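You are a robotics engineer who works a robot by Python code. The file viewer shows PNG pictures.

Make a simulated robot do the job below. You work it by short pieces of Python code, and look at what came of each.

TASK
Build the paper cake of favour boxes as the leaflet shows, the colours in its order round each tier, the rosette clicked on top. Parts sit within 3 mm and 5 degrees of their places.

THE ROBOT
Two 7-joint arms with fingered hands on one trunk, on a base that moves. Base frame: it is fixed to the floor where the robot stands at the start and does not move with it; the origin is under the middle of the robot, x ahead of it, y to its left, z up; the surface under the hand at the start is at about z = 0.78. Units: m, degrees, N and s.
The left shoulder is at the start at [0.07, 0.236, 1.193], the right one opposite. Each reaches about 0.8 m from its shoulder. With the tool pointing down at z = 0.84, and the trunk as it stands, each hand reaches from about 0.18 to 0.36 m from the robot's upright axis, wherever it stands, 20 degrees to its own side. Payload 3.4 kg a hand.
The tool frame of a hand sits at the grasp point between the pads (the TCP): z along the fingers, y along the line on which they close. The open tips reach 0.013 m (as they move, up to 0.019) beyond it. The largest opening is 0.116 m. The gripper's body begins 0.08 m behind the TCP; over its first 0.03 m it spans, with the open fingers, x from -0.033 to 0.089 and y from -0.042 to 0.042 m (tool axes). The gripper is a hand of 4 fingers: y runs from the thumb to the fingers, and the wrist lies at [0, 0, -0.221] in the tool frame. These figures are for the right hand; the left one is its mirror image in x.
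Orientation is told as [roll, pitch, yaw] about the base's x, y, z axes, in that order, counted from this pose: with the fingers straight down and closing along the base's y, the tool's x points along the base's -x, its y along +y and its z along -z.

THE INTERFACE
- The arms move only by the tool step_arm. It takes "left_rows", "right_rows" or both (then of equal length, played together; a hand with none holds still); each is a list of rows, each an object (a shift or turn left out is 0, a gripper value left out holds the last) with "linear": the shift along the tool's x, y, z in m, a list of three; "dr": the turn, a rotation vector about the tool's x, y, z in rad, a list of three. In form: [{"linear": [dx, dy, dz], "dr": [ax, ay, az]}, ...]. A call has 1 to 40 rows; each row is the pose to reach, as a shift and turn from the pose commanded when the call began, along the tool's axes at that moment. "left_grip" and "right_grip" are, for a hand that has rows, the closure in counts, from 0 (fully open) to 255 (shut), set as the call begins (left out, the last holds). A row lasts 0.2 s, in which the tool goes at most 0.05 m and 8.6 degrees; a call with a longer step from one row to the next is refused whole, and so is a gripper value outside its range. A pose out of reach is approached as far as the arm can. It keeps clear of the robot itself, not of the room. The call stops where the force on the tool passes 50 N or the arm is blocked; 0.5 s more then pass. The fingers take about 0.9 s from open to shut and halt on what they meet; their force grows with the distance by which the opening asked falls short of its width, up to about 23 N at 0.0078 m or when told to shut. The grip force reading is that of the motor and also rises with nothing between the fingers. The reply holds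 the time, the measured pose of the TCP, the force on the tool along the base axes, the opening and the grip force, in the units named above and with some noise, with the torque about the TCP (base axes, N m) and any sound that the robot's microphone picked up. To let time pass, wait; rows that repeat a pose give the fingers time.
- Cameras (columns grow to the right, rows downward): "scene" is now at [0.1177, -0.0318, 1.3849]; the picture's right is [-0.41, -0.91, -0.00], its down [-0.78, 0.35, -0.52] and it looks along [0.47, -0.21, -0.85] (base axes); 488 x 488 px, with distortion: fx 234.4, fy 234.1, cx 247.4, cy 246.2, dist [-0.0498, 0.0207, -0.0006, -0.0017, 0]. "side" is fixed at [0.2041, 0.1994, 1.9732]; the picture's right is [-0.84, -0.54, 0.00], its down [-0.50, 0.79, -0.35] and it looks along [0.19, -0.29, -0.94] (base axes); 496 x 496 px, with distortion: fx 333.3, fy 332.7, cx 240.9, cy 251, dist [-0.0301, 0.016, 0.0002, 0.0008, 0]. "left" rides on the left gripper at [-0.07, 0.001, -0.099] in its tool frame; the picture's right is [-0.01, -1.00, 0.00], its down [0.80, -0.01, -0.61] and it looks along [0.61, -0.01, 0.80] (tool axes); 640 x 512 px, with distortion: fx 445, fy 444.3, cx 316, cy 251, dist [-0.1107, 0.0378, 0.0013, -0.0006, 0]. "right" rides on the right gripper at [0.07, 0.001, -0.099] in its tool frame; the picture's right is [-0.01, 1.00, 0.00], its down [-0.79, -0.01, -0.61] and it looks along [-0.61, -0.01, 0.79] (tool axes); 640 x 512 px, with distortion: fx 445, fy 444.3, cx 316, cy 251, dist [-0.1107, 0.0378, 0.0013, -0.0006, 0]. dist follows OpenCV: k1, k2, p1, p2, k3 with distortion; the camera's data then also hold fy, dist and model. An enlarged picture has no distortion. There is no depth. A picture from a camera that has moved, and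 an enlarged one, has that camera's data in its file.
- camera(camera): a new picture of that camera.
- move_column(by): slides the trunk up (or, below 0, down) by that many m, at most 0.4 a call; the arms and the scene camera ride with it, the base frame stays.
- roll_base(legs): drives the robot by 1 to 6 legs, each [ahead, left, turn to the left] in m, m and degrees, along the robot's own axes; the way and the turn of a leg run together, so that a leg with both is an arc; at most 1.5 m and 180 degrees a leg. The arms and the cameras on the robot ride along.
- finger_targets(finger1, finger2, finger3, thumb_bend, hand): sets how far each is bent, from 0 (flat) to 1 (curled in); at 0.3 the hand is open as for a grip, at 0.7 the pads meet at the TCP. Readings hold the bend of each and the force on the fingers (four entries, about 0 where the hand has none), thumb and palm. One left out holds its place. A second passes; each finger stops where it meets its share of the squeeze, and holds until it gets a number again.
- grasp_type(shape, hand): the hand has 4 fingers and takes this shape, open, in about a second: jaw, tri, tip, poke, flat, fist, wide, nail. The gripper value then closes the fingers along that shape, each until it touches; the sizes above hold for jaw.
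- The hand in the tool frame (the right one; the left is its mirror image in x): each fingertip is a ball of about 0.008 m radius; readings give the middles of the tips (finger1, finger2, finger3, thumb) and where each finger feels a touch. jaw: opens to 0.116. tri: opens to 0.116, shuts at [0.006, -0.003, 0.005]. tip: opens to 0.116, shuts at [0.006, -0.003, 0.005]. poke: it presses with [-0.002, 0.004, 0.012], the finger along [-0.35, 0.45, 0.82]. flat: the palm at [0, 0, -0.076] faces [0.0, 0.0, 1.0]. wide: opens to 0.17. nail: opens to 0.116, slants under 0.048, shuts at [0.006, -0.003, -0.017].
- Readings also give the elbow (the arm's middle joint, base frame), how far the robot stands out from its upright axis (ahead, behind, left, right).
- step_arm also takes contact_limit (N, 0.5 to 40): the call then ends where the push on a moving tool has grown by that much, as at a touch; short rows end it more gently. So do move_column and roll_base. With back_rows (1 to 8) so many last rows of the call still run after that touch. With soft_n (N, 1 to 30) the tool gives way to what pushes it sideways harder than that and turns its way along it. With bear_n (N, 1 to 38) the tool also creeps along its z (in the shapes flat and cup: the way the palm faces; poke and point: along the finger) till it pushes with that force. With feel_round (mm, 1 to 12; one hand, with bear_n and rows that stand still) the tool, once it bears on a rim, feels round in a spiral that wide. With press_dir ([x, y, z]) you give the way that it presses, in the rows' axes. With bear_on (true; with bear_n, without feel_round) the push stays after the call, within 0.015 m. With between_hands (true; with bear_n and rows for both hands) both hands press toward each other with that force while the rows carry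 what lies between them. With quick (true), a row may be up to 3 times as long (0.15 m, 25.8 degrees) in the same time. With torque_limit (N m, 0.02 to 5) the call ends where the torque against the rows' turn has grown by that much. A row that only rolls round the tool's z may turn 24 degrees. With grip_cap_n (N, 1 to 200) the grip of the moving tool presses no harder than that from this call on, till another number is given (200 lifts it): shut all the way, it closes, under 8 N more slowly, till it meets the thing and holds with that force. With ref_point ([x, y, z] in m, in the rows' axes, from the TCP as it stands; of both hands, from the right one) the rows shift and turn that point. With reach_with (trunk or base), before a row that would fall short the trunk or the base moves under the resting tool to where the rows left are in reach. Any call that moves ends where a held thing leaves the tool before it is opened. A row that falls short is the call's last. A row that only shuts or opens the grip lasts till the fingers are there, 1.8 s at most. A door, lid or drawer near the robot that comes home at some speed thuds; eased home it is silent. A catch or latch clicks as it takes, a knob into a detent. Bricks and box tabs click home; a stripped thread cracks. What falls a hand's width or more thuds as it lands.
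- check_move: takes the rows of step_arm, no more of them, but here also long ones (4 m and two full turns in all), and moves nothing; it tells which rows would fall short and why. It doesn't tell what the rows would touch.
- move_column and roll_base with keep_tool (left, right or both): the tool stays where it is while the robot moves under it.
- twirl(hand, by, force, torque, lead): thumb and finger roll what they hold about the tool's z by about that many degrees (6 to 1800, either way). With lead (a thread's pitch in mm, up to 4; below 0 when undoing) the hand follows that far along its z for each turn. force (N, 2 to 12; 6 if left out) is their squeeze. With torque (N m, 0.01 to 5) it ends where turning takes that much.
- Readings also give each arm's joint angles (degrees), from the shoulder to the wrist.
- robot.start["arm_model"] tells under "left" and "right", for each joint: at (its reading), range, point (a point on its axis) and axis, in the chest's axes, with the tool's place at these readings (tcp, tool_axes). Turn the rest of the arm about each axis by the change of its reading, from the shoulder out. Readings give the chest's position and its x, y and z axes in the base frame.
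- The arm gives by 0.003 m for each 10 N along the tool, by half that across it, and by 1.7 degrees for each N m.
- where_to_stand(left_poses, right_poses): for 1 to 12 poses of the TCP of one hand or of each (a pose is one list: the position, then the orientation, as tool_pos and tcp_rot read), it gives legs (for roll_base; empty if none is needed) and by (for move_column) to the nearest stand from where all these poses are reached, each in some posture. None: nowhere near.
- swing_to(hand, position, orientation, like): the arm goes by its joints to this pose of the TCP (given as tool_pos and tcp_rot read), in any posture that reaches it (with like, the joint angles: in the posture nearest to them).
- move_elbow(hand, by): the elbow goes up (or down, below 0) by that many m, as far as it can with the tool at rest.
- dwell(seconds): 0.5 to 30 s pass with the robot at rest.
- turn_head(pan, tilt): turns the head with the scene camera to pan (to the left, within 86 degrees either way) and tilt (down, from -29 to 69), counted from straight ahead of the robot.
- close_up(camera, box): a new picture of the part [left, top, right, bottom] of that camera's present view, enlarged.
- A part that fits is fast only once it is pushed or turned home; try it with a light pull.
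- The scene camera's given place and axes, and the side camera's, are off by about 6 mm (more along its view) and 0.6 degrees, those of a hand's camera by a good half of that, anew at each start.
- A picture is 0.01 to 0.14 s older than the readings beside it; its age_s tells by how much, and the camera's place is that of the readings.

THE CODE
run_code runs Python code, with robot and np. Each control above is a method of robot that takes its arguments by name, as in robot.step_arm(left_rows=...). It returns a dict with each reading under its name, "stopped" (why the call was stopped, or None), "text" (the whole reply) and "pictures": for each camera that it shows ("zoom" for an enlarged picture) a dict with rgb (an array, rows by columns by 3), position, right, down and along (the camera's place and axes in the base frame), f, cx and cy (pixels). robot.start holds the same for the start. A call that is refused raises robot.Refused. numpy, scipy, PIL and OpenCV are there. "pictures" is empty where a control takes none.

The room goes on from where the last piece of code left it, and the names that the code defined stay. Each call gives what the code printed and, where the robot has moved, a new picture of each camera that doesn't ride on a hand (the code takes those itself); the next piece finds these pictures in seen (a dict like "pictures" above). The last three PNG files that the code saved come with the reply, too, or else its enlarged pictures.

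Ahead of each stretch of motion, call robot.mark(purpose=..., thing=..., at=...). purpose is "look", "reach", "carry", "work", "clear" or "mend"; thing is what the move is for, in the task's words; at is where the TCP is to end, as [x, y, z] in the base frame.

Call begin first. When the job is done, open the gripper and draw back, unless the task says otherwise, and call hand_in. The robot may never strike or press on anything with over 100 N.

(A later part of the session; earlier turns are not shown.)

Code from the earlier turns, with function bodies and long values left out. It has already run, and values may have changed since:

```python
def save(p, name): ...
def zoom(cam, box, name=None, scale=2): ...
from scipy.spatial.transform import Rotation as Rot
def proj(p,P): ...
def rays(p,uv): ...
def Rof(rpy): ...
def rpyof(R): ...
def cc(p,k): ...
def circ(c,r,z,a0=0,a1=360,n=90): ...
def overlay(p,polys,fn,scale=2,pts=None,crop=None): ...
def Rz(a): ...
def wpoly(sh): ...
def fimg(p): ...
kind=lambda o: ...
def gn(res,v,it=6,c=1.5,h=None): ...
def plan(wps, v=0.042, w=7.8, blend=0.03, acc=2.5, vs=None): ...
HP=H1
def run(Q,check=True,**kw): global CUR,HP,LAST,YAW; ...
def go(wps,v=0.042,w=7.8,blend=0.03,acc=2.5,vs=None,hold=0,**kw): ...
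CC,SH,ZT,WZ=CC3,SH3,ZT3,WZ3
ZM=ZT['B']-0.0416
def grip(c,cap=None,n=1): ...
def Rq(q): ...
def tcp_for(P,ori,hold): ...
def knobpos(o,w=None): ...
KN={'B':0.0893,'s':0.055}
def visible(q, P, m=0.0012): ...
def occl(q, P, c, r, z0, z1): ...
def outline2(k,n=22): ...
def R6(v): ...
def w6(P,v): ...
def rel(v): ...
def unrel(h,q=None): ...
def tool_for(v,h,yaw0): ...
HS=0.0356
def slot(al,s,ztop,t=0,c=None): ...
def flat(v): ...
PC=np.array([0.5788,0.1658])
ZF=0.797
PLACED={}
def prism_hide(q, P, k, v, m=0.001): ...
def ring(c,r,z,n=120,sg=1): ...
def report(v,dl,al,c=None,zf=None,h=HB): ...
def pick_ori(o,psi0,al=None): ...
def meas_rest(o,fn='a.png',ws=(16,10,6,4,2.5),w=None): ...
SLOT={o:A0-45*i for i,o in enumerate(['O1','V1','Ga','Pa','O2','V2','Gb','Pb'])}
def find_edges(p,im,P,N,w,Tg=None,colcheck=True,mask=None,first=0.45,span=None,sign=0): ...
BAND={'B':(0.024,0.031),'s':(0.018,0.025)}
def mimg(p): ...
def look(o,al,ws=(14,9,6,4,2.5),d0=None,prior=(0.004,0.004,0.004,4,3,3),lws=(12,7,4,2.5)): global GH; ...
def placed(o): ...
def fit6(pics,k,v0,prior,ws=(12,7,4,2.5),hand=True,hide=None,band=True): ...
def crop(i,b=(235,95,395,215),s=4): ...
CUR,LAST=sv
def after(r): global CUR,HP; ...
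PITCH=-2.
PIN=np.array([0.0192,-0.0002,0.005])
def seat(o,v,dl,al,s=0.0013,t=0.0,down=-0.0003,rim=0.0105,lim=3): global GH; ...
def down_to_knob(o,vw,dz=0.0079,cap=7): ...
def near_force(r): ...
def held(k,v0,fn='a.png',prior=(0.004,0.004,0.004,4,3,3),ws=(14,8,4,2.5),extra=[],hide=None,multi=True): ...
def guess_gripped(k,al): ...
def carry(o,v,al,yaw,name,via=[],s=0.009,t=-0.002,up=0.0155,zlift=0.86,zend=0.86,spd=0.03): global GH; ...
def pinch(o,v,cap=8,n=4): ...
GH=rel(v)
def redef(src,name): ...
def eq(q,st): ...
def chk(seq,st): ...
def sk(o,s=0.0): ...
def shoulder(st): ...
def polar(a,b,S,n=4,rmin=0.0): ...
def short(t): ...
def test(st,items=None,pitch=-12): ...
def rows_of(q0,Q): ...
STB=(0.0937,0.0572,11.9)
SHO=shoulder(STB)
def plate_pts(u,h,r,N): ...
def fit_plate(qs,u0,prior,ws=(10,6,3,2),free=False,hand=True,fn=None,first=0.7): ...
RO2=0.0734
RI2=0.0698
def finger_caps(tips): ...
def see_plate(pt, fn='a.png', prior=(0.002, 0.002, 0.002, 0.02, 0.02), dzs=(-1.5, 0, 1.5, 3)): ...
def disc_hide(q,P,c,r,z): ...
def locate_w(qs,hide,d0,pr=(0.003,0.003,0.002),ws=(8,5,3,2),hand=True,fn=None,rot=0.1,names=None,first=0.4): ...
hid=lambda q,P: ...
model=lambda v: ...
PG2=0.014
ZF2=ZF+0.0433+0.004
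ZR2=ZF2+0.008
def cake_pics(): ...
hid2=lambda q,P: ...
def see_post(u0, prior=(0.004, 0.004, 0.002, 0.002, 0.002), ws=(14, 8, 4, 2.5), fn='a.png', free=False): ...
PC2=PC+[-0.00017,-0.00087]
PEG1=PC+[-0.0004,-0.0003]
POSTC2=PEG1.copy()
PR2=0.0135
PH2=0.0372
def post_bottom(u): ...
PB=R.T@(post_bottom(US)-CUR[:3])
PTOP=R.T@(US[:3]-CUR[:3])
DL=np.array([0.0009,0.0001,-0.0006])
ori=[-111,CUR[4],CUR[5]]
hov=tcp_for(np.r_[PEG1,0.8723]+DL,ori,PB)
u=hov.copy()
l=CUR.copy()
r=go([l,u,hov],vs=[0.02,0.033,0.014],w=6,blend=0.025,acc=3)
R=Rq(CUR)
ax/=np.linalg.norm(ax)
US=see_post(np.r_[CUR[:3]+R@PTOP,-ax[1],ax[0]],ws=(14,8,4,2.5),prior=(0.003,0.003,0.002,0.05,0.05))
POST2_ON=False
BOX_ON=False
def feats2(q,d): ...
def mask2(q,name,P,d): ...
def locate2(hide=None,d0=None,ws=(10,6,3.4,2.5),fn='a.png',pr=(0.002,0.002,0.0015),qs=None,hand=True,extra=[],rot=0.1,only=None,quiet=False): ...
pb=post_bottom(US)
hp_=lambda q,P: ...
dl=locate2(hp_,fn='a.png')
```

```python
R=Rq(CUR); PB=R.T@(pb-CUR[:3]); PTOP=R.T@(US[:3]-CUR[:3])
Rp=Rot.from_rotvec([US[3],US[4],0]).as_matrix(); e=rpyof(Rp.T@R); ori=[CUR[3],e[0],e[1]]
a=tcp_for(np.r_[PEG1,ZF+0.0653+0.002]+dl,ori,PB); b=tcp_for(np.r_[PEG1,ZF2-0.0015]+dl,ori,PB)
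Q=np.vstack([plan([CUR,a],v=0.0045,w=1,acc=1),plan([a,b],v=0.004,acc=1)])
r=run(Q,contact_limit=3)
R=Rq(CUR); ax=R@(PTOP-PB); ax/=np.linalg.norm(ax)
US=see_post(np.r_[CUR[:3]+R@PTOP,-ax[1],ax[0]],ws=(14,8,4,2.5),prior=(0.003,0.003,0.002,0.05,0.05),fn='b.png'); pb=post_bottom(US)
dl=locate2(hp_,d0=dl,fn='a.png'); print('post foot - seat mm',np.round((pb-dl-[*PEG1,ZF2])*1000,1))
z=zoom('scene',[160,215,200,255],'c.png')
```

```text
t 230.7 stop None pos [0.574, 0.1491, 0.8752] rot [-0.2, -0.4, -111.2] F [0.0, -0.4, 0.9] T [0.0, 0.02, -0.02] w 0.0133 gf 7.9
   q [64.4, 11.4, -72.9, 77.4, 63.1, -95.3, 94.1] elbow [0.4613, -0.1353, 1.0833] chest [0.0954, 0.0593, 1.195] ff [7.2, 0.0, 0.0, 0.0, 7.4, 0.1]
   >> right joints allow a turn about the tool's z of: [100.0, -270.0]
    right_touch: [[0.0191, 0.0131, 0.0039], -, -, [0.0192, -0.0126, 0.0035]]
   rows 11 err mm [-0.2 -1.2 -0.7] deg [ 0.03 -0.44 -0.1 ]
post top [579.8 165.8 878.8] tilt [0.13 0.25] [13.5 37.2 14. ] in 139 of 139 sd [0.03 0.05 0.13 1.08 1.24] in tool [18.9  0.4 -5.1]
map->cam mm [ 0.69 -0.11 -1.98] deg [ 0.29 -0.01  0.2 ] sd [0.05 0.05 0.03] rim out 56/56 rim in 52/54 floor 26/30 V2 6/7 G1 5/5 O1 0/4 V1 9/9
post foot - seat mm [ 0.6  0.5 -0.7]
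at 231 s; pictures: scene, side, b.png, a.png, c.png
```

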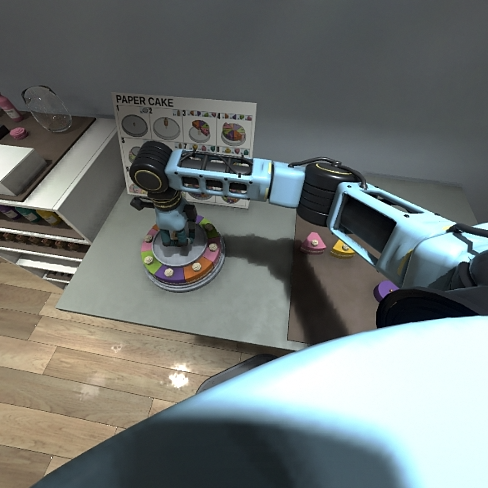

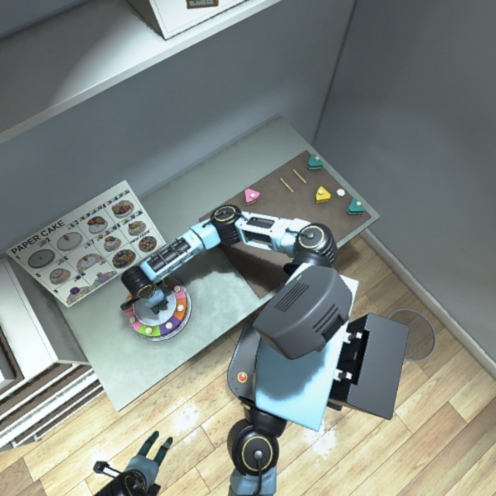

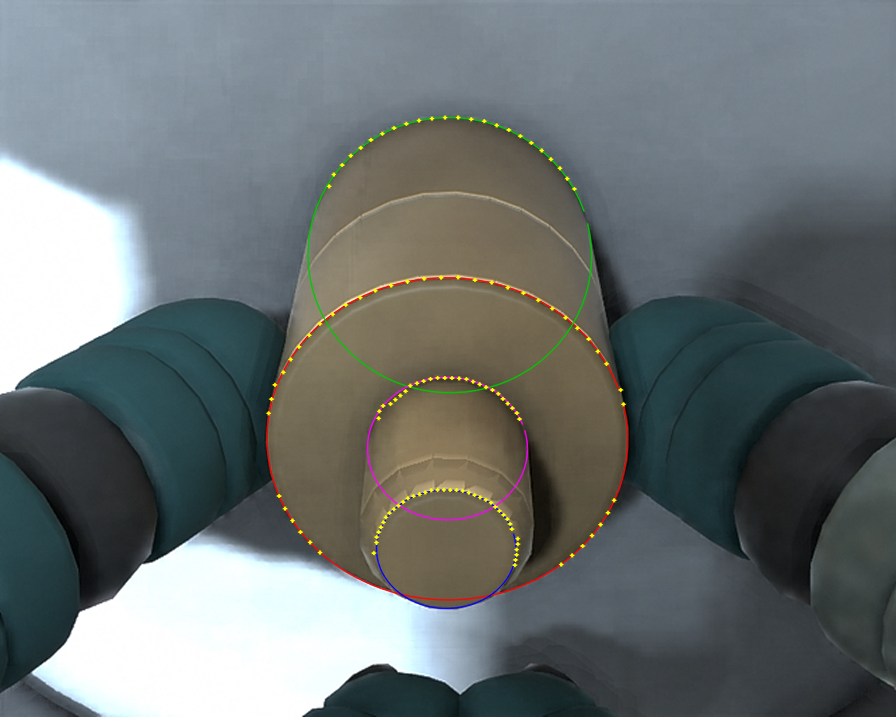

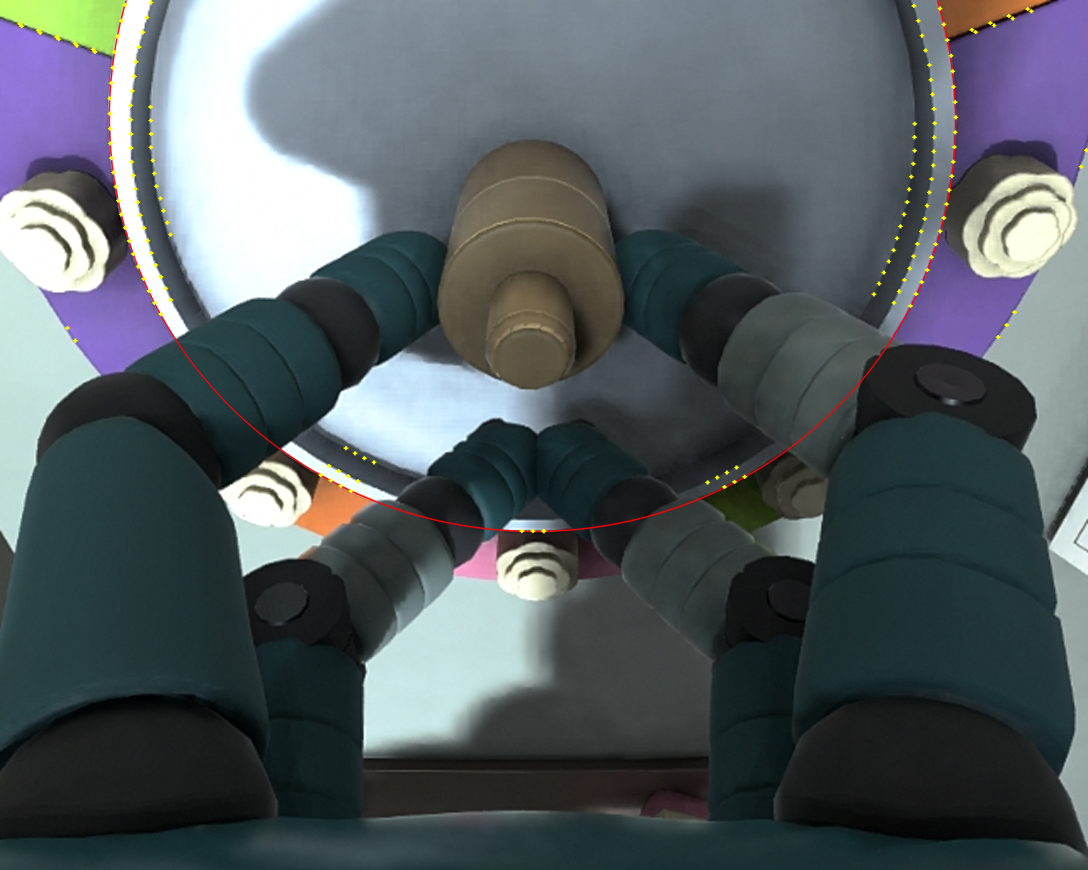

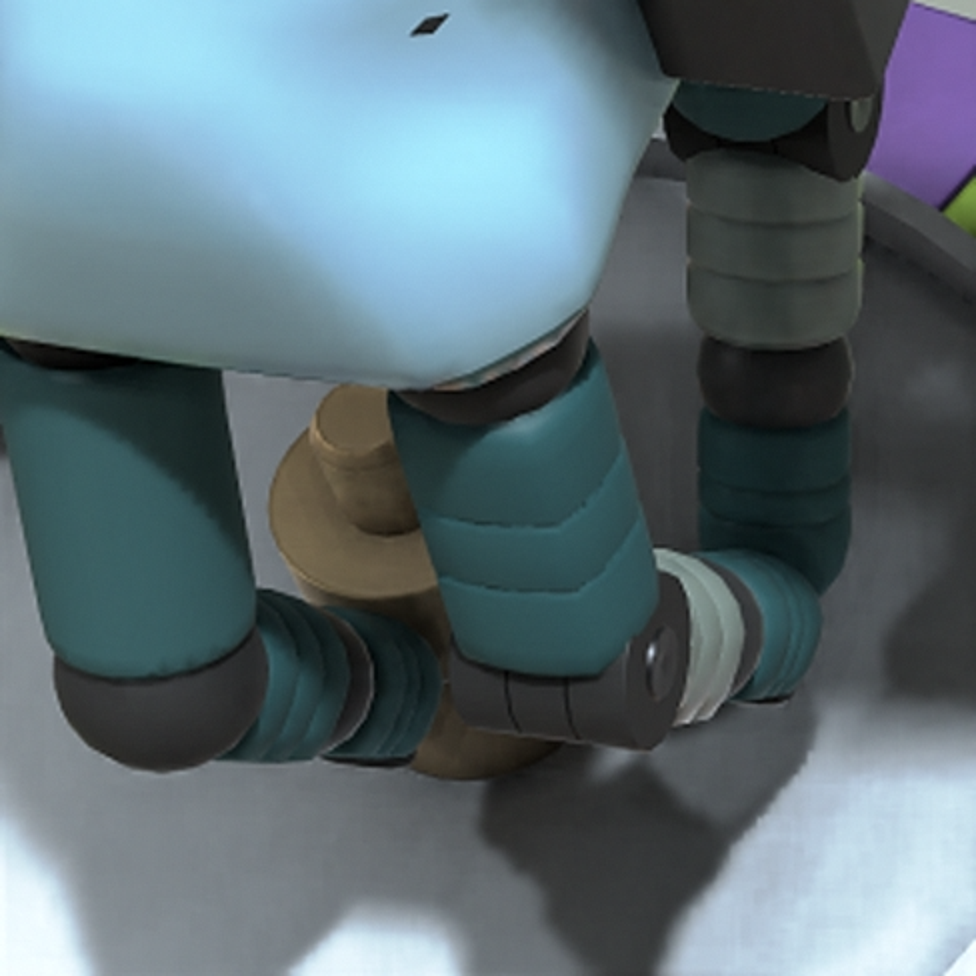

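```python
POST2_ON=True; print(BAND)
BA=np.array(STB[:2]); ID=(STB[0],STB[1],0)
def chk(seq,st=None):
    W=[CUR]+[np.array(list(q)+[0]*(6-len(q)),float) for q in seq]; D=[]
    for a,b in zip(W[:-1],W[1:]):
        n=int(max(1,np.ceil(abs(b[3]-a[3])/60)))
        for t in np.linspace(0,1,n+1)[1:]: D.append(a+(b-a)*t)
    return robot.check_move(right_rows=rows_of(CUR,np.array(D)))['text'].split('right fingertips')[0].strip()
print('y2',test(STB,['y2'],pitch=-2))
print(test(STB,['p2','t1','y1','p1','t2'],pitch=-20))
def guess_gripped(k,al):
    u=np.r_[0,0,0,al,0,0.]; u[:3]=CUR[:3]+Rq(CUR)@[0.019,0,0.0045]-[0,0,0.0082]-w6(np.array([[KN[k],0,0]]),u)[0]; return u
def knob_in_tool(v,k):
    # knob foot from the point between the tips, in the level frame of the hand (x toward the camera, y along the pinch, z down), plus the old zero
    d=w6(np.array([[KN[k],0,0]]),v)[0]-CUR[:3]-Rq(CUR)@[0.019,0,0.0045]; return Rof([0,0,CUR[3]]).T@d+[0.019,0,0.0045]
def look(o,al,ws=(14,9,6,4,2.5),d0=None,prior=(0.004,0.004,0.004,4,3,3),lws=(10,6,3.4,2.5)):
    global GH
    k=kind(o); d=DL if d0 is None else d0
    def hide(q,P):
        h=occl(q,P,np.r_[POSTC2,0]+d,PR2+0.0005,ZF2+d[2],ZF2+PH2+d[2])|occl(q,P,np.r_[POSTC2,0]+d,0.007,ZF2+PH2+d[2],ZF2+PH2+PG2+d[2])
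        for o2,u in PLACED.items():
            if kind(o2)=='B': continue
            u=u.copy(); u[:3]+=d; h|=prism_hide(q,P,'s',u,0.0006)|occl(q,P,w6(np.array([[KN['s'],0,0]]),u)[0],0.0105,u[2],u[2]+0.016)
        return h
    v=held(k,unrel(GH),'b.png',ws=ws,hide=hide,prior=prior); g=rel(v); print('   turned in the pinch',np.round(np.degrees(Rot.from_matrix(GH[1].T@g[1]).as_rotvec()),2),'knob',np.round(knob_in_tool(v,k)*1000,1)); GH=g
    kn=w6(np.array([[KN[k],0,0]]),v)[0]
    dl=locate2(lambda q,P:prism_hide(q,P,k,v,0.0015)|occl(q,P,kn,0.0105,v[2],v[2]+0.016),d0=d0,ws=lws,extra=[w6(wpoly(SH[k]),v)]); report(v,dl,al,PC2,ZF2,HS); return v,dl
def survey2(fn=('b.png','c.png'),update=True,big=False):
    out={}
    for ic,q in enumerate(cake_pics()):
        dq=locate2(None,np.zeros(3),ws=(6,3.4,2.5),fn=None,pr=(0.003,0.003,1e-5),qs=[q],hand=False,rot=0.001,only=lambda n:n[0].isupper(),quiet=True)
        d2=locate2(None,dq,ws=(3.4,2.5),fn=None,pr=(0.003,0.003,1e-5),qs=[q],hand=False,rot=0.001,only=lambda n:n.startswith('rim'),quiet=True)
        print(('side','scene')[ic],'cake shift',np.round(dq[:2]*1000,2),'small plate - PC',np.round((PC2+d2[:2]-dq[:2]-PC)*1000,2)); polys=[]
        for o,v in PLACED.items():
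            if kind(o)=='B': continue
            v0=v.copy(); v0[:3]+=dq
            f=fit6([q],'s',v0,(0.003,0.003,1e-5,2,1e-3,1e-3),ws=(5,3,2),hand=False,hide=lambda q,P:~mask2(q,o,P,dq))
            u=f[0].copy(); polys.append(w6(wpoly(SH['s']),u)); u[:3]-=dq; out.setdefault(o,[]).append(u)
            al=SLOT[o]; dd=Rz(al).T@np.r_[u[:2]-PC2,0]; kn=Rz(al).T@(w6(np.array([[KN['s'],0,0]]),u)[0]-[*PC2,0])
            print('  ',o,'radial %.1f tang %.1f (knob %.1f) turn %.2f'%(dd[0]*1000,dd[1]*1000,kn[1]*1000,(u[3]-al+180)%360-180),'in',f[1],'of',f[2])
        polys+=[circ(PC2+dq[:2],RO2,ZR2,n=200),circ(POSTC2+dq[:2],PR2,ZF2+PH2)]
        if fn and fn[ic]: overlay(q,polys,fn[ic],scale=2)
    if update:
        for o in out: PLACED[o]=np.mean(out[o],0)
    return out
```

```text
{'B': (0.024, 0.031), 's': (0.018, 0.025)}
y2 {'y2': 'ok'}
{'p2': 'ok', 't1': 'ok', 'y1': 'ok', 'p1': 'ok', 't2': 'ok'}
at 231 s; pictures: scene, side
```

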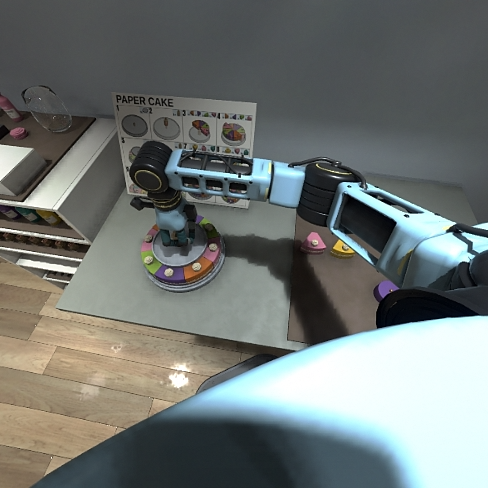

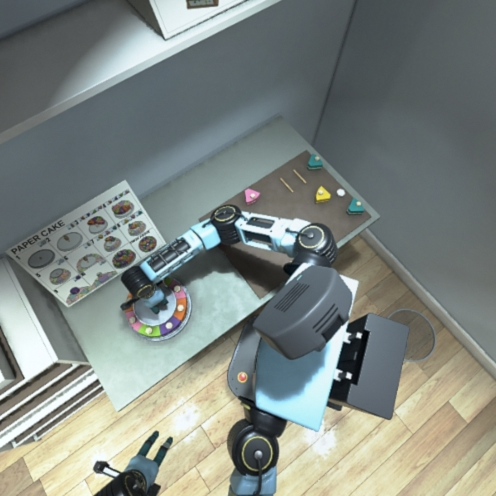

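```python
def leave2(o,psi0,pitch,gripc=208,rise=0.04,hover=0.035,name=None,zup=0.935,rmin=0.32):
    global PITCH
    PITCH=pitch; ori=pick_ori(o,psi0); k=knobpos(o); z=ZT[kind(o)]
    h=tcp_for([*k,z+hover],ori,PIN); u=h.copy(); u[2]=h[2]+0.032; l=CUR.copy(); l[2]=max(CUR[2]+rise,zup)
    st_=CUR.copy(); st_[2]+=0.002; s0=CUR.copy(); s0[2]+=0.0004
    via=polar(l,u,SHO,4,rmin)
    for q in via: q[2]=max(q[2],0.915)
    Q=plan([st_,l]+via+[u,h],vs=[0.028]+[0.043]*(len(via)+1)+[0.025],blend=[0.025,0.025]+[0.08]*len(via)+[0.03,0.03])
    robot.mark(purpose='reach',thing=name,at=tcp_for([*k,z+0.008],ori,PIN)[:3].tolist())
    return run(np.vstack([s0,st_,Q]),right_grip=gripc)
r=leave2('y2',-78,-2,gripc=197,name='small yellow wedge',zup=0.93); print(r['right_fingertips'])
vw=meas_rest('y2')
for i,q in enumerate(cake_pics()):
    dq=locate2(None,np.zeros(3),ws=(6,3.4,2.5),fn=None,pr=(0.003,0.003,1e-5),qs=[q],hand=False,rot=0.001,only=lambda n:n[0].isupper(),quiet=True)
    d2=locate2(None,dq,ws=(3.4,2.5),fn=None,pr=(0.003,0.003,1e-5),qs=[q],hand=False,rot=0.001,only=lambda n:n.startswith('rim'),quiet=True)
    d3=locate2(None,dq,ws=(5,3.4,2.5),fn='bc'[i]+'.png',pr=(0.003,0.003,1e-5),qs=[q],hand=False,rot=0.001,only=lambda n:n.startswith(('post','peg')))
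    print('plate-PC',np.round((PC2+d2[:2]-dq[:2]-PC)*1000,2),'post-PC',np.round((POSTC2+d3[:2]-dq[:2]-PC)*1000,2))
```

```text
t 237.9 stop None pos [0.3127, -0.5549, 0.864] rot [0.3, -2.1, -78.1] F [-0.2, 0.3, 1.0] T [0.01, 0.01, -0.02] w 0.0387 gf 0.0
   q [59.8, 132.0, -104.9, 100.1, 105.5, -49.1, -39.9] elbow [0.1143, -0.4036, 1.2701] chest [0.093, 0.0575, 1.1964] ff [0.1, 0.0, 0.0, 0.0, 0.0, 0.1]
   >> right joints allow a turn about the tool's z of: [240.0, -130.0]
   rows 26 err mm [ 0.2 -0.1 -1.4] deg [-0.23  0.27 -0.02]
[[0.0194, 0.0271, 0.0055], [-0.0196, 0.027, 0.0048], [-0.0188, -0.027, 0.0039], [0.0189, -0.0281, 0.0054]]
held [ 0.2534 -0.5486  0.8235 12.1899  0.0319  0.0233] in 105 of 105 med 0.27 tries 1
   from map mm [-0.7 -0.1 -0.5] deg -0.03
map->cam mm [ 0.7  0.8 -0. ] deg [ 0. -0.  0.] sd [0.05 0.05 0.01] post top 46/48 post foot 18/18 peg 7/14
plate-PC [-0.06 -0.81] post-PC [0.5  0.23]
map->cam mm [ 0.79  0.47 -0.  ] deg [ 0. -0.  0.] sd [0.06 0.05 0.01] post top 38/39 post foot 21/21 peg 4/13
plate-PC [-0.13 -0.95] post-PC [0.16 0.03]
at 238 s; pictures: scene, side, a.png, b.png, c.png
```

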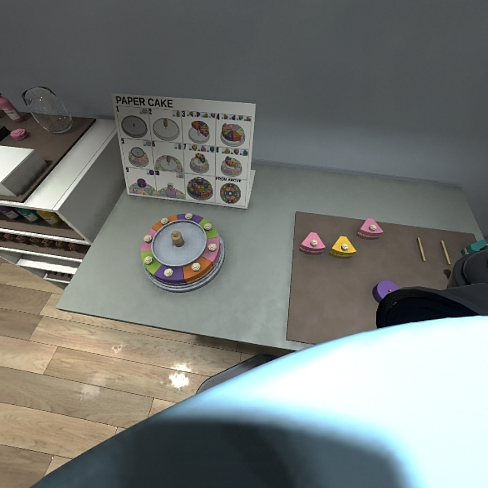

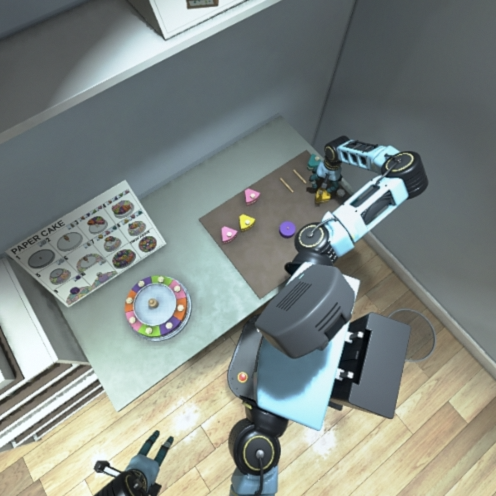

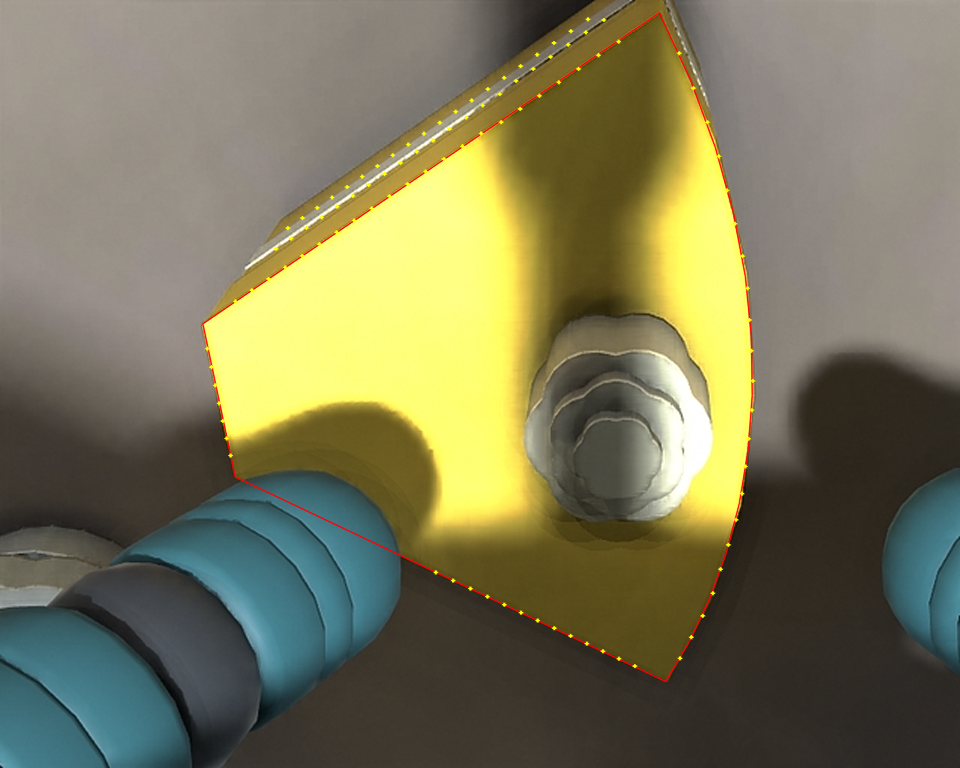

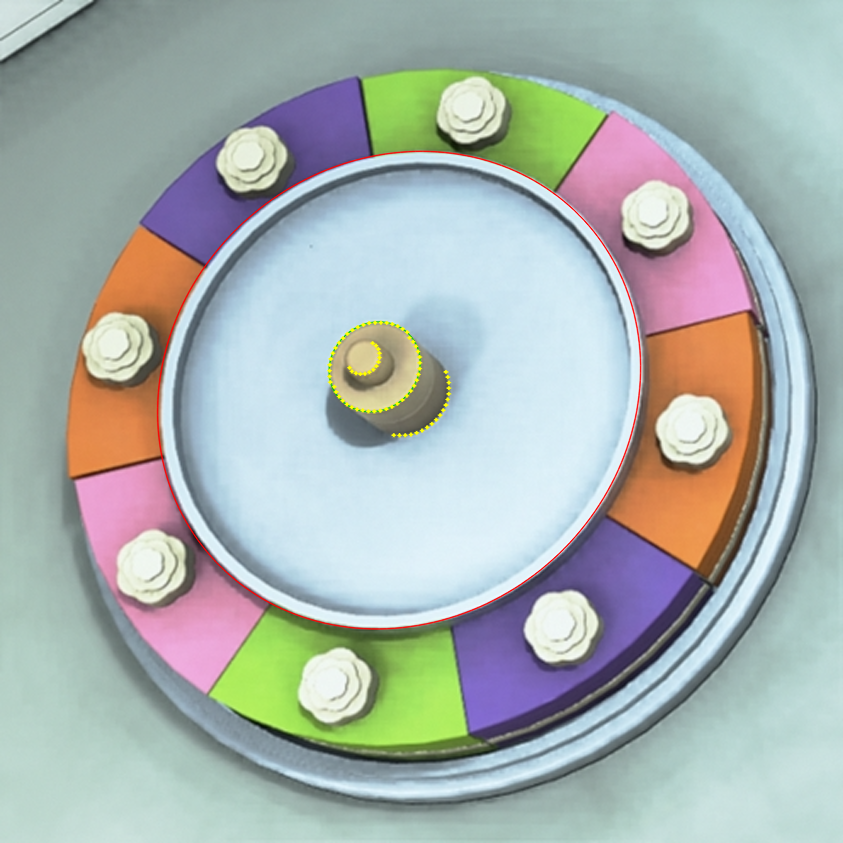

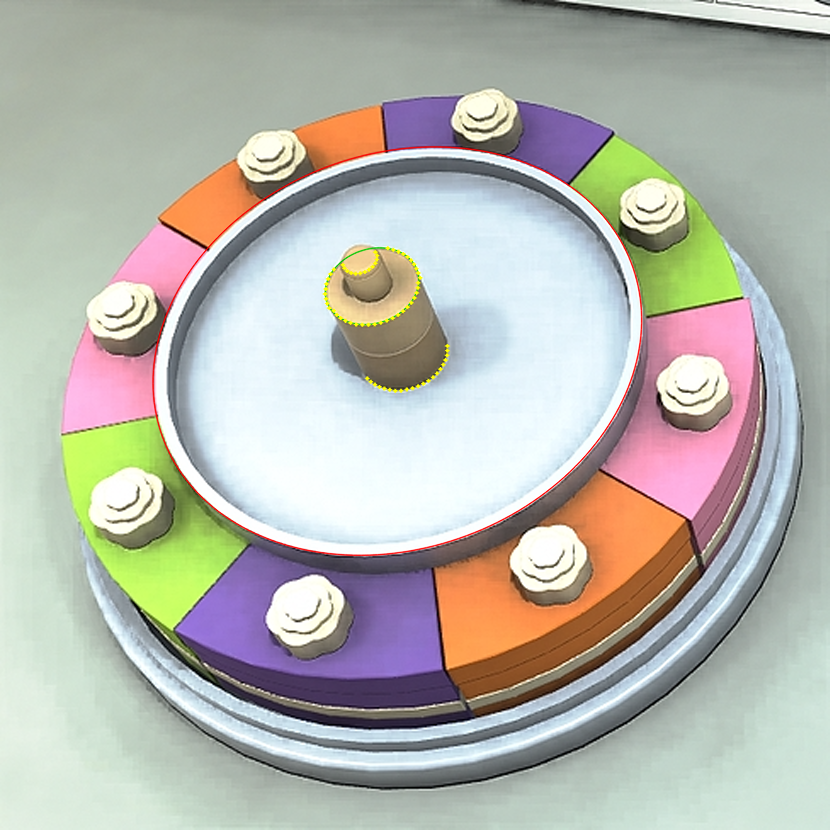

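```python
POSTC2=PC+[0.0003,0.0001]; PC2=PC+[-0.0001,-0.0009]
def down_to_knob(o,vw,dz=0.0079,cap=8,gripc=None):
    k=kind(o); kn=w6(np.array([[KN[k],0,0]]),vw)[0]; ori=pick_ori(o,CUR[3],vw[3])
    tg=tcp_for(kn+[0,0,dz],ori,PIN); t1=tg.copy(); t1[2]+=0.012; kw={} if gripc is None else {'right_grip':gripc}
    go([t1,tg],v=0.009,blend=0.01,acc=1.5,grip_cap_n=cap,**kw)
    v=held(k,vw,'a.png',prior=(0.003,0.003,0.002,2,0.1,0.1),ws=(10,6,4,2.5)); kn=w6(np.array([[KN[k],0,0]]),v)[0]
    e=Rz(CUR[3]).T@(CUR[:3]+Rq(CUR)@PIN-kn); print('   tips from knob foot mm (across, along, up)',np.round(e*1000,1)); return v,e
v,e=down_to_knob('y2',vw,dz=0.0079,gripc=212); print(LAST['right_fingertips'])
```

```text
t 239.5 stop None pos [0.3127, -0.5554, 0.839] rot [0.3, -2.0, -77.4] F [0.2, 0.6, -0.7] T [-0.04, 0.01, -0.02] w 0.0299 gf 0.1
   q [61.0, 128.9, -109.2, 97.9, 105.0, -45.6, -40.2] elbow [0.1245, -0.4145, 1.2569] chest [0.093, 0.0575, 1.1964] ff [0.0, 0.0, 0.0, 0.1, 0.0, 0.0]
   >> right joints allow a turn about the tool's z of: [240.0, -130.0]
   rows 5 err mm [0.3 0.5 2. ] deg [0.39 0.16 0.03]
held [ 0.2541 -0.5483  0.8246 12.3003  0.0201  0.0058] in 103 of 103 med 0.29 tries 1
   tips from knob foot mm (across, along, up) [-0.2 -0.5  8.8]
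[[0.019, 0.0224, 0.0035], [-0.02, 0.0221, 0.0045], [-0.0189, -0.0225, 0.0041], [0.0186, -0.0221, 0.0041]]
at 239 s; pictures: scene, side, a.png
```

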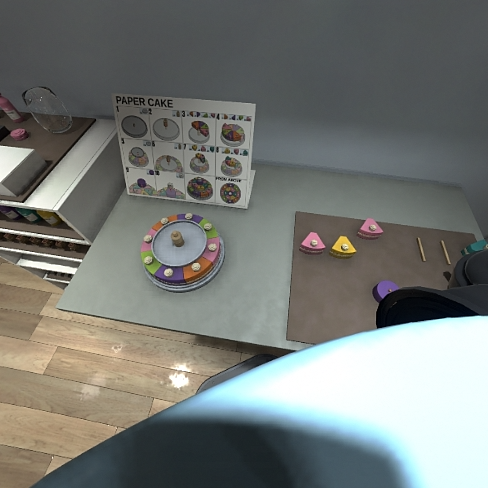

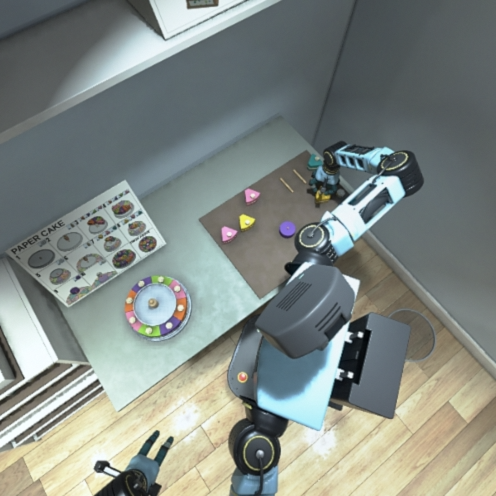

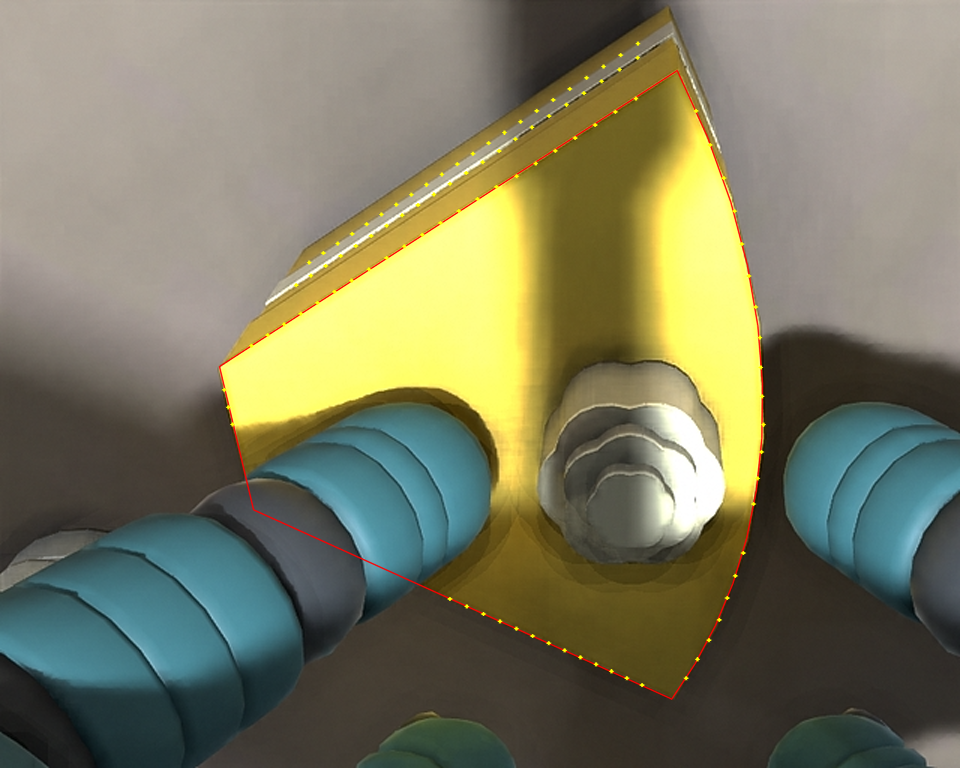

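```python
def pinch(o,v,e=None,cap=8,n=3,dz=0.0078):
    k=kind(o); lin=np.zeros(3)
    if e is not None:
        w=Rz(CUR[3])@np.array([-e[0],-e[1],min(0,dz-e[2])]); lin=Rq(CUR).T@w
    r=robot.step_arm(right_rows=[{'linear':lin.tolist(),'dr':[0,0,0]}]*n,right_grip=255,grip_cap_n=cap); after(r)
    if near_force(r)<0.62*cap: r=grip(255,cap,2)
    v=held(k,guess_gripped(k,v[3]),'a.png',ws=(10,6,4,2.5),prior=(0.003,0.003,0.002,2,0.15,0.15)); print('knob in tool',np.round(knob_in_tool(v,k)*1000,1),near_force(r)); return v,r
v,r=pinch('y2',v,e,dz=0.0076)
```

```text
t 240.6 stop None pos [0.3124, -0.5548, 0.8378] rot [0.2, -2.0, -77.4] F [-0.1, 0.8, 2.8] T [0.06, 0.07, -0.03] w 0.0141 gf 0.0
   q [60.9, 128.7, -109.3, 97.9, 105.0, -45.5, -40.1] elbow [0.1235, -0.4121, 1.2643] chest [0.0928, 0.0578, 1.1964] ff [0.0, 0.0, 0.0, 0.1, 3.7, 0.0]
   >> right joints allow a turn about the tool's z of: [240.0, -130.0]
    right_touch: [-, -, -, [0.0228, -0.0132, 0.0098]]
t 241.8 stop None pos [0.3141, -0.5549, 0.8377] rot [0.2, -2.0, -77.4] F [0.0, 0.1, 0.9] T [0.03, 0.04, -0.01] w 0.0118 gf 7.5
   q [61.0, 128.5, -109.3, 97.8, 104.9, -45.5, -40.0] elbow [0.1232, -0.4132, 1.2595] chest [0.0929, 0.0577, 1.1964] ff [5.8, 0.0, 0.0, 0.0, 7.1, 0.0]
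   >> right joints allow a turn about the tool's z of: [240.0, -130.0]
    right_touch: [[0.0178, 0.0098, 0.004], -, -, [0.0198, -0.0096, 0.006]]
   tips [[0.0187, 0.0146, 0.0036], [-0.0191, 0.0052, 0.0036], [-0.019, -0.0059, 0.0041], [0.019, -0.0142, 0.0045]]
held [ 0.2559 -0.5477  0.8245 12.2363  0.0018 -0.0141] in 95 of 95 med 0.3 tries 1
knob in tool [18.4  1.2 12.4] 5.8
at 242 s; pictures: scene, side, a.png
```

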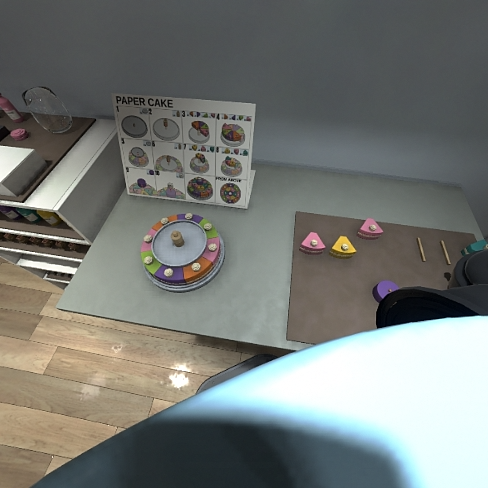

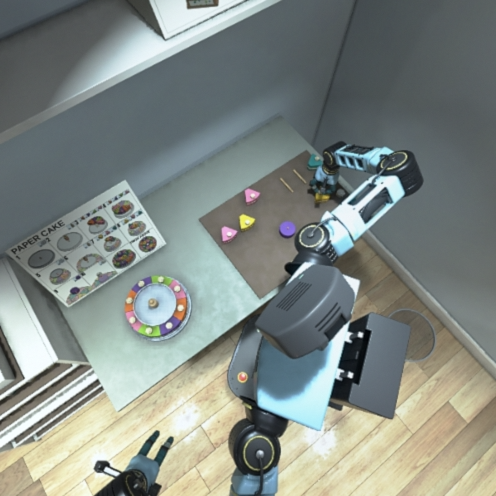

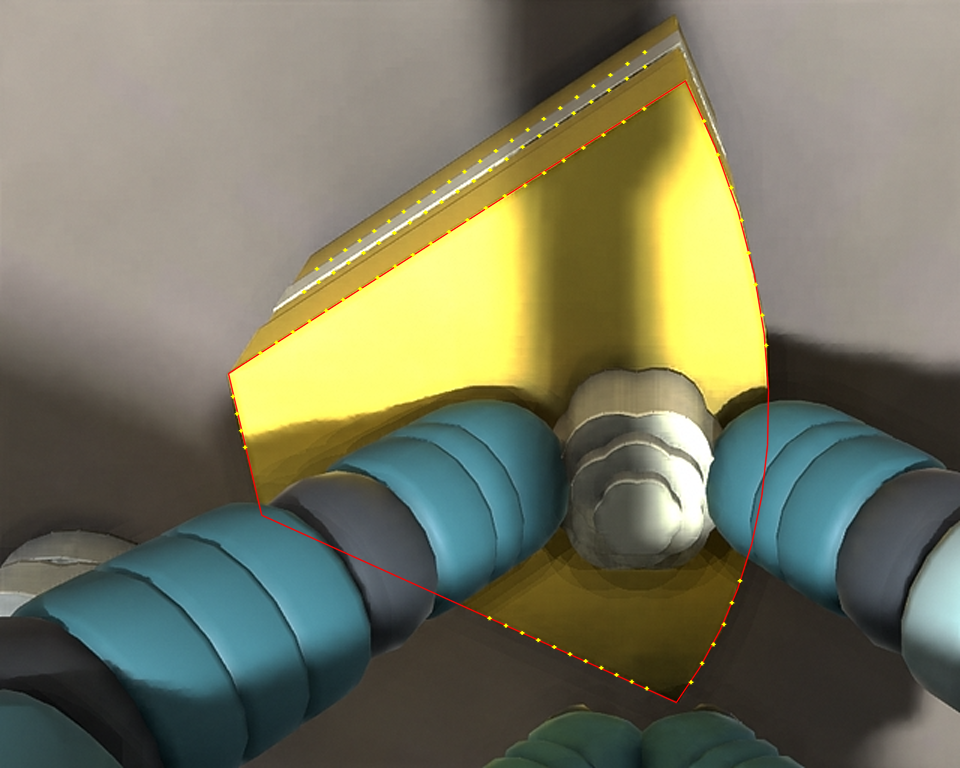

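```python
def carry2(o,v,yaw,name,s=0.011,t=0.0,up=0.018,zlift=0.855,zend=0.906,spd=0.028,rmin=0.32):
    global GH
    al=SLOT[o]; GH=level_rel_s(v)
    tg=slot(al,s,ZF2+HS+up,t,PC2); tg[:3]+=DL; hov=tool_for(tg,GH,yaw); u=hov.copy(); u[2]+=zend-(ZF2+up)
    l=CUR.copy(); l[2]+=zlift-ZM; via=polar(l,u,SHO,4,rmin)
    for q,f in zip(via,(0.45,0.85,1.0)): q[2]=l[2]+(u[2]-l[2])*f
    fin=slot(al,0.001,ZF2+HS,0,PC2); robot.mark(purpose='carry',thing=name,at=tool_for(fin,GH,yaw)[:3].tolist())
    W=[CUR,l]+via+[u,hov]; Q=plan(W,vs=[0.018]+[spd]*(len(via)+1)+[0.016],w=6.5,blend=[0.018,0.022]+[0.08]*len(via)+[0.018,0.018],acc=3)
    print('rows',len(Q))
    if len(Q)>40: raise RuntimeError('too many rows')
    r=run(Q)
    if r['stopped']: raise RuntimeError('stopped')
    return look(o,al)
def level_rel_s(v):
    kn=np.array([[0.045,0,0]]); u=flat(v); u[:3]+=w6(kn,v)[0]-w6(kn,u)[0]; return rel(u)
v,dl=carry2('y2',v,-81,'small yellow wedge',spd=0.03)
```

```text
rows 36
t 250.3 stop None pos [0.6483, 0.1544, 0.9085] rot [-0.1, -2.2, -80.8] F [-0.1, -0.3, 0.1] T [0.02, -0.02, -0.02] w 0.0092 gf 3.5
   q [73.2, 0.9, -70.7, 51.1, 63.6, -95.1, 49.1] elbow [0.4646, -0.0796, 1.1254] chest [0.0949, 0.0602, 1.1945] ff [3.1, 0.1, 0.1, 0.0, 3.2, 0.0]
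   >> right joints allow a turn about the tool's z of: [130.0, -220.0]
    right_touch: [[0.0169, 0.0083, 0.0038], -, -, [0.0172, -0.0088, 0.0038]]
   rows 36 err mm [ 1.2 -2.3 -2.9] deg [-0.19 -0.27 -0.1 ]
held [ 0.5921  0.1634  0.8919  8.5799  0.1319 -1.7223] in 88 of 89 med 0.03 tries 1
   turned in the pinch [ 0.23 -1.99 -0.32] knob [16.8  1.5 13.3]
map->cam mm [ 1.12 -0.29 -1.16] deg [ 0.15  0.02 -0.02] sd [0.04 0.05 0.08] rim out 23/25 rim in 11/11 floor 12/14 post top 25/38 post foot 16/18 peg 8/12 P2 6/6 O2 6/6 O1 13/15 V1 7/7
apex radial 11.9 tang -3.2 up 13.2 mm; turn -0.52 deg; tilt [ 0.13 -1.72]
at 250 s; pictures: scene, side, b.png, a.png
```

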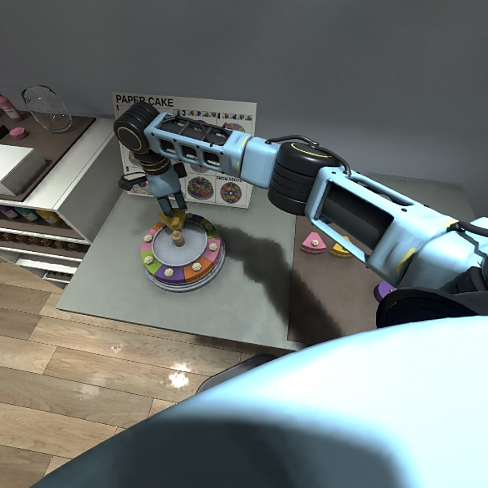

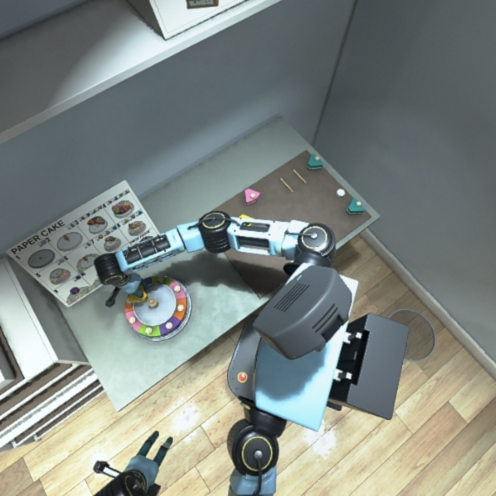

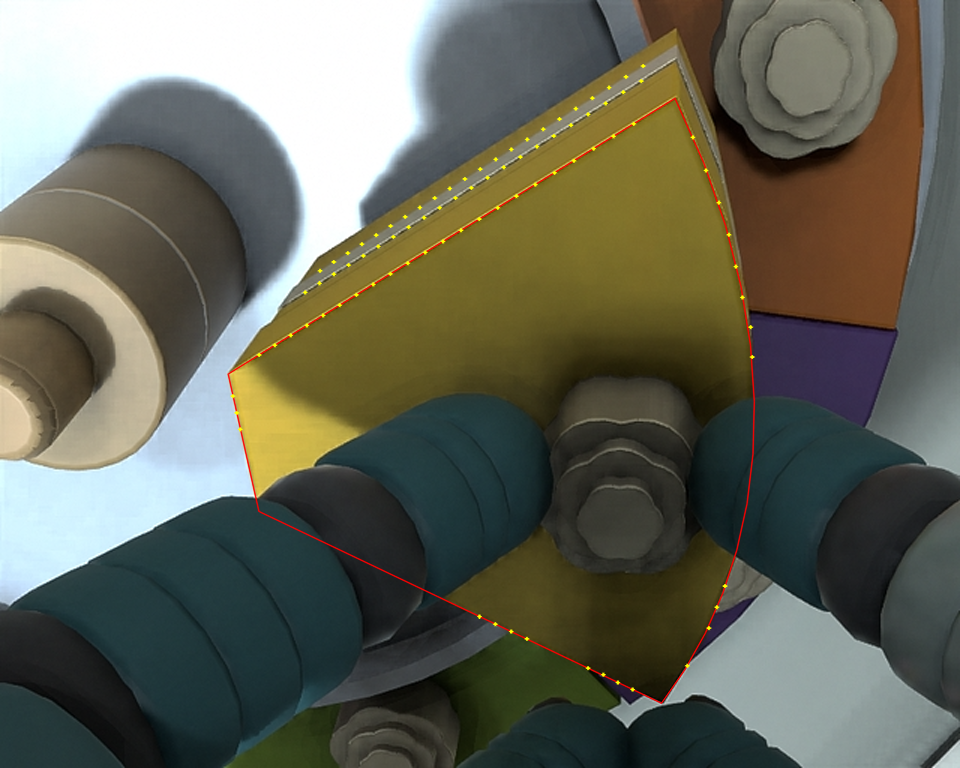

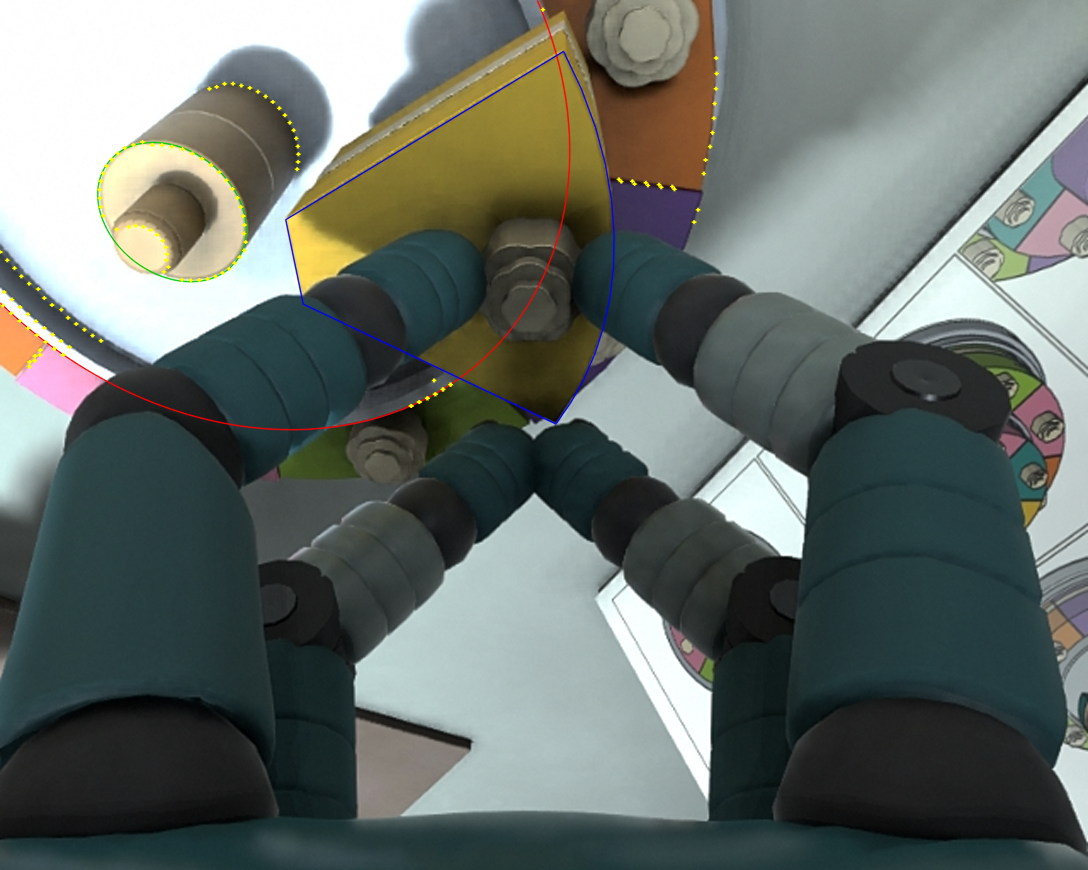

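```python
v,dl=seat('y2',v,dl,SLOT['y2'],s=0.0011,t=0.0004,down=-0.001)
```

```text
t 252.6 stop None pos [0.6383, 0.1565, 0.8921] rot [-1.7, -2.2, -80.3] F [0.1, 0.5, 1.0] T [0.02, 0.03, -0.01] w 0.0094 gf 4.3
   q [71.4, 0.3, -70.9, 50.7, 63.6, -94.7, 48.8] elbow [0.4585, -0.0825, 1.1134] chest [0.0948, 0.0602, 1.1945] ff [3.4, 0.0, 0.0, 0.0, 3.3, 0.0]
   >> right joints allow a turn about the tool's z of: [130.0, -220.0]
    right_touch: [[0.0168, 0.0095, 0.0037], -, -, [0.0177, -0.009, 0.0048]]
   rows 8 err mm [0.8 0.7 0.9] deg [0.09 0.18 0.19]
held [0.5816 0.1657 0.8794 9.3188 0.9223 0.0969] in 88 of 92 med 0.04 tries 1
   turned in the pinch [0.73 0.27 0.12] knob [16.8  1.1 12.7]
map->cam mm [ 1.78  0.28 -0.9 ] deg [0.13 0.01 0.02] sd [0.04 0.05 0.07] floor 19/19 post top 20/23 post foot 11/11 peg 6/6 rim out 11/15 O1 12/15 rim in 3/3
apex radial 1.2 tang 0.3 up 0.4 mm; turn 0.22 deg; tilt [0.92 0.1 ]
at 253 s; pictures: scene, side, b.png, a.png
```

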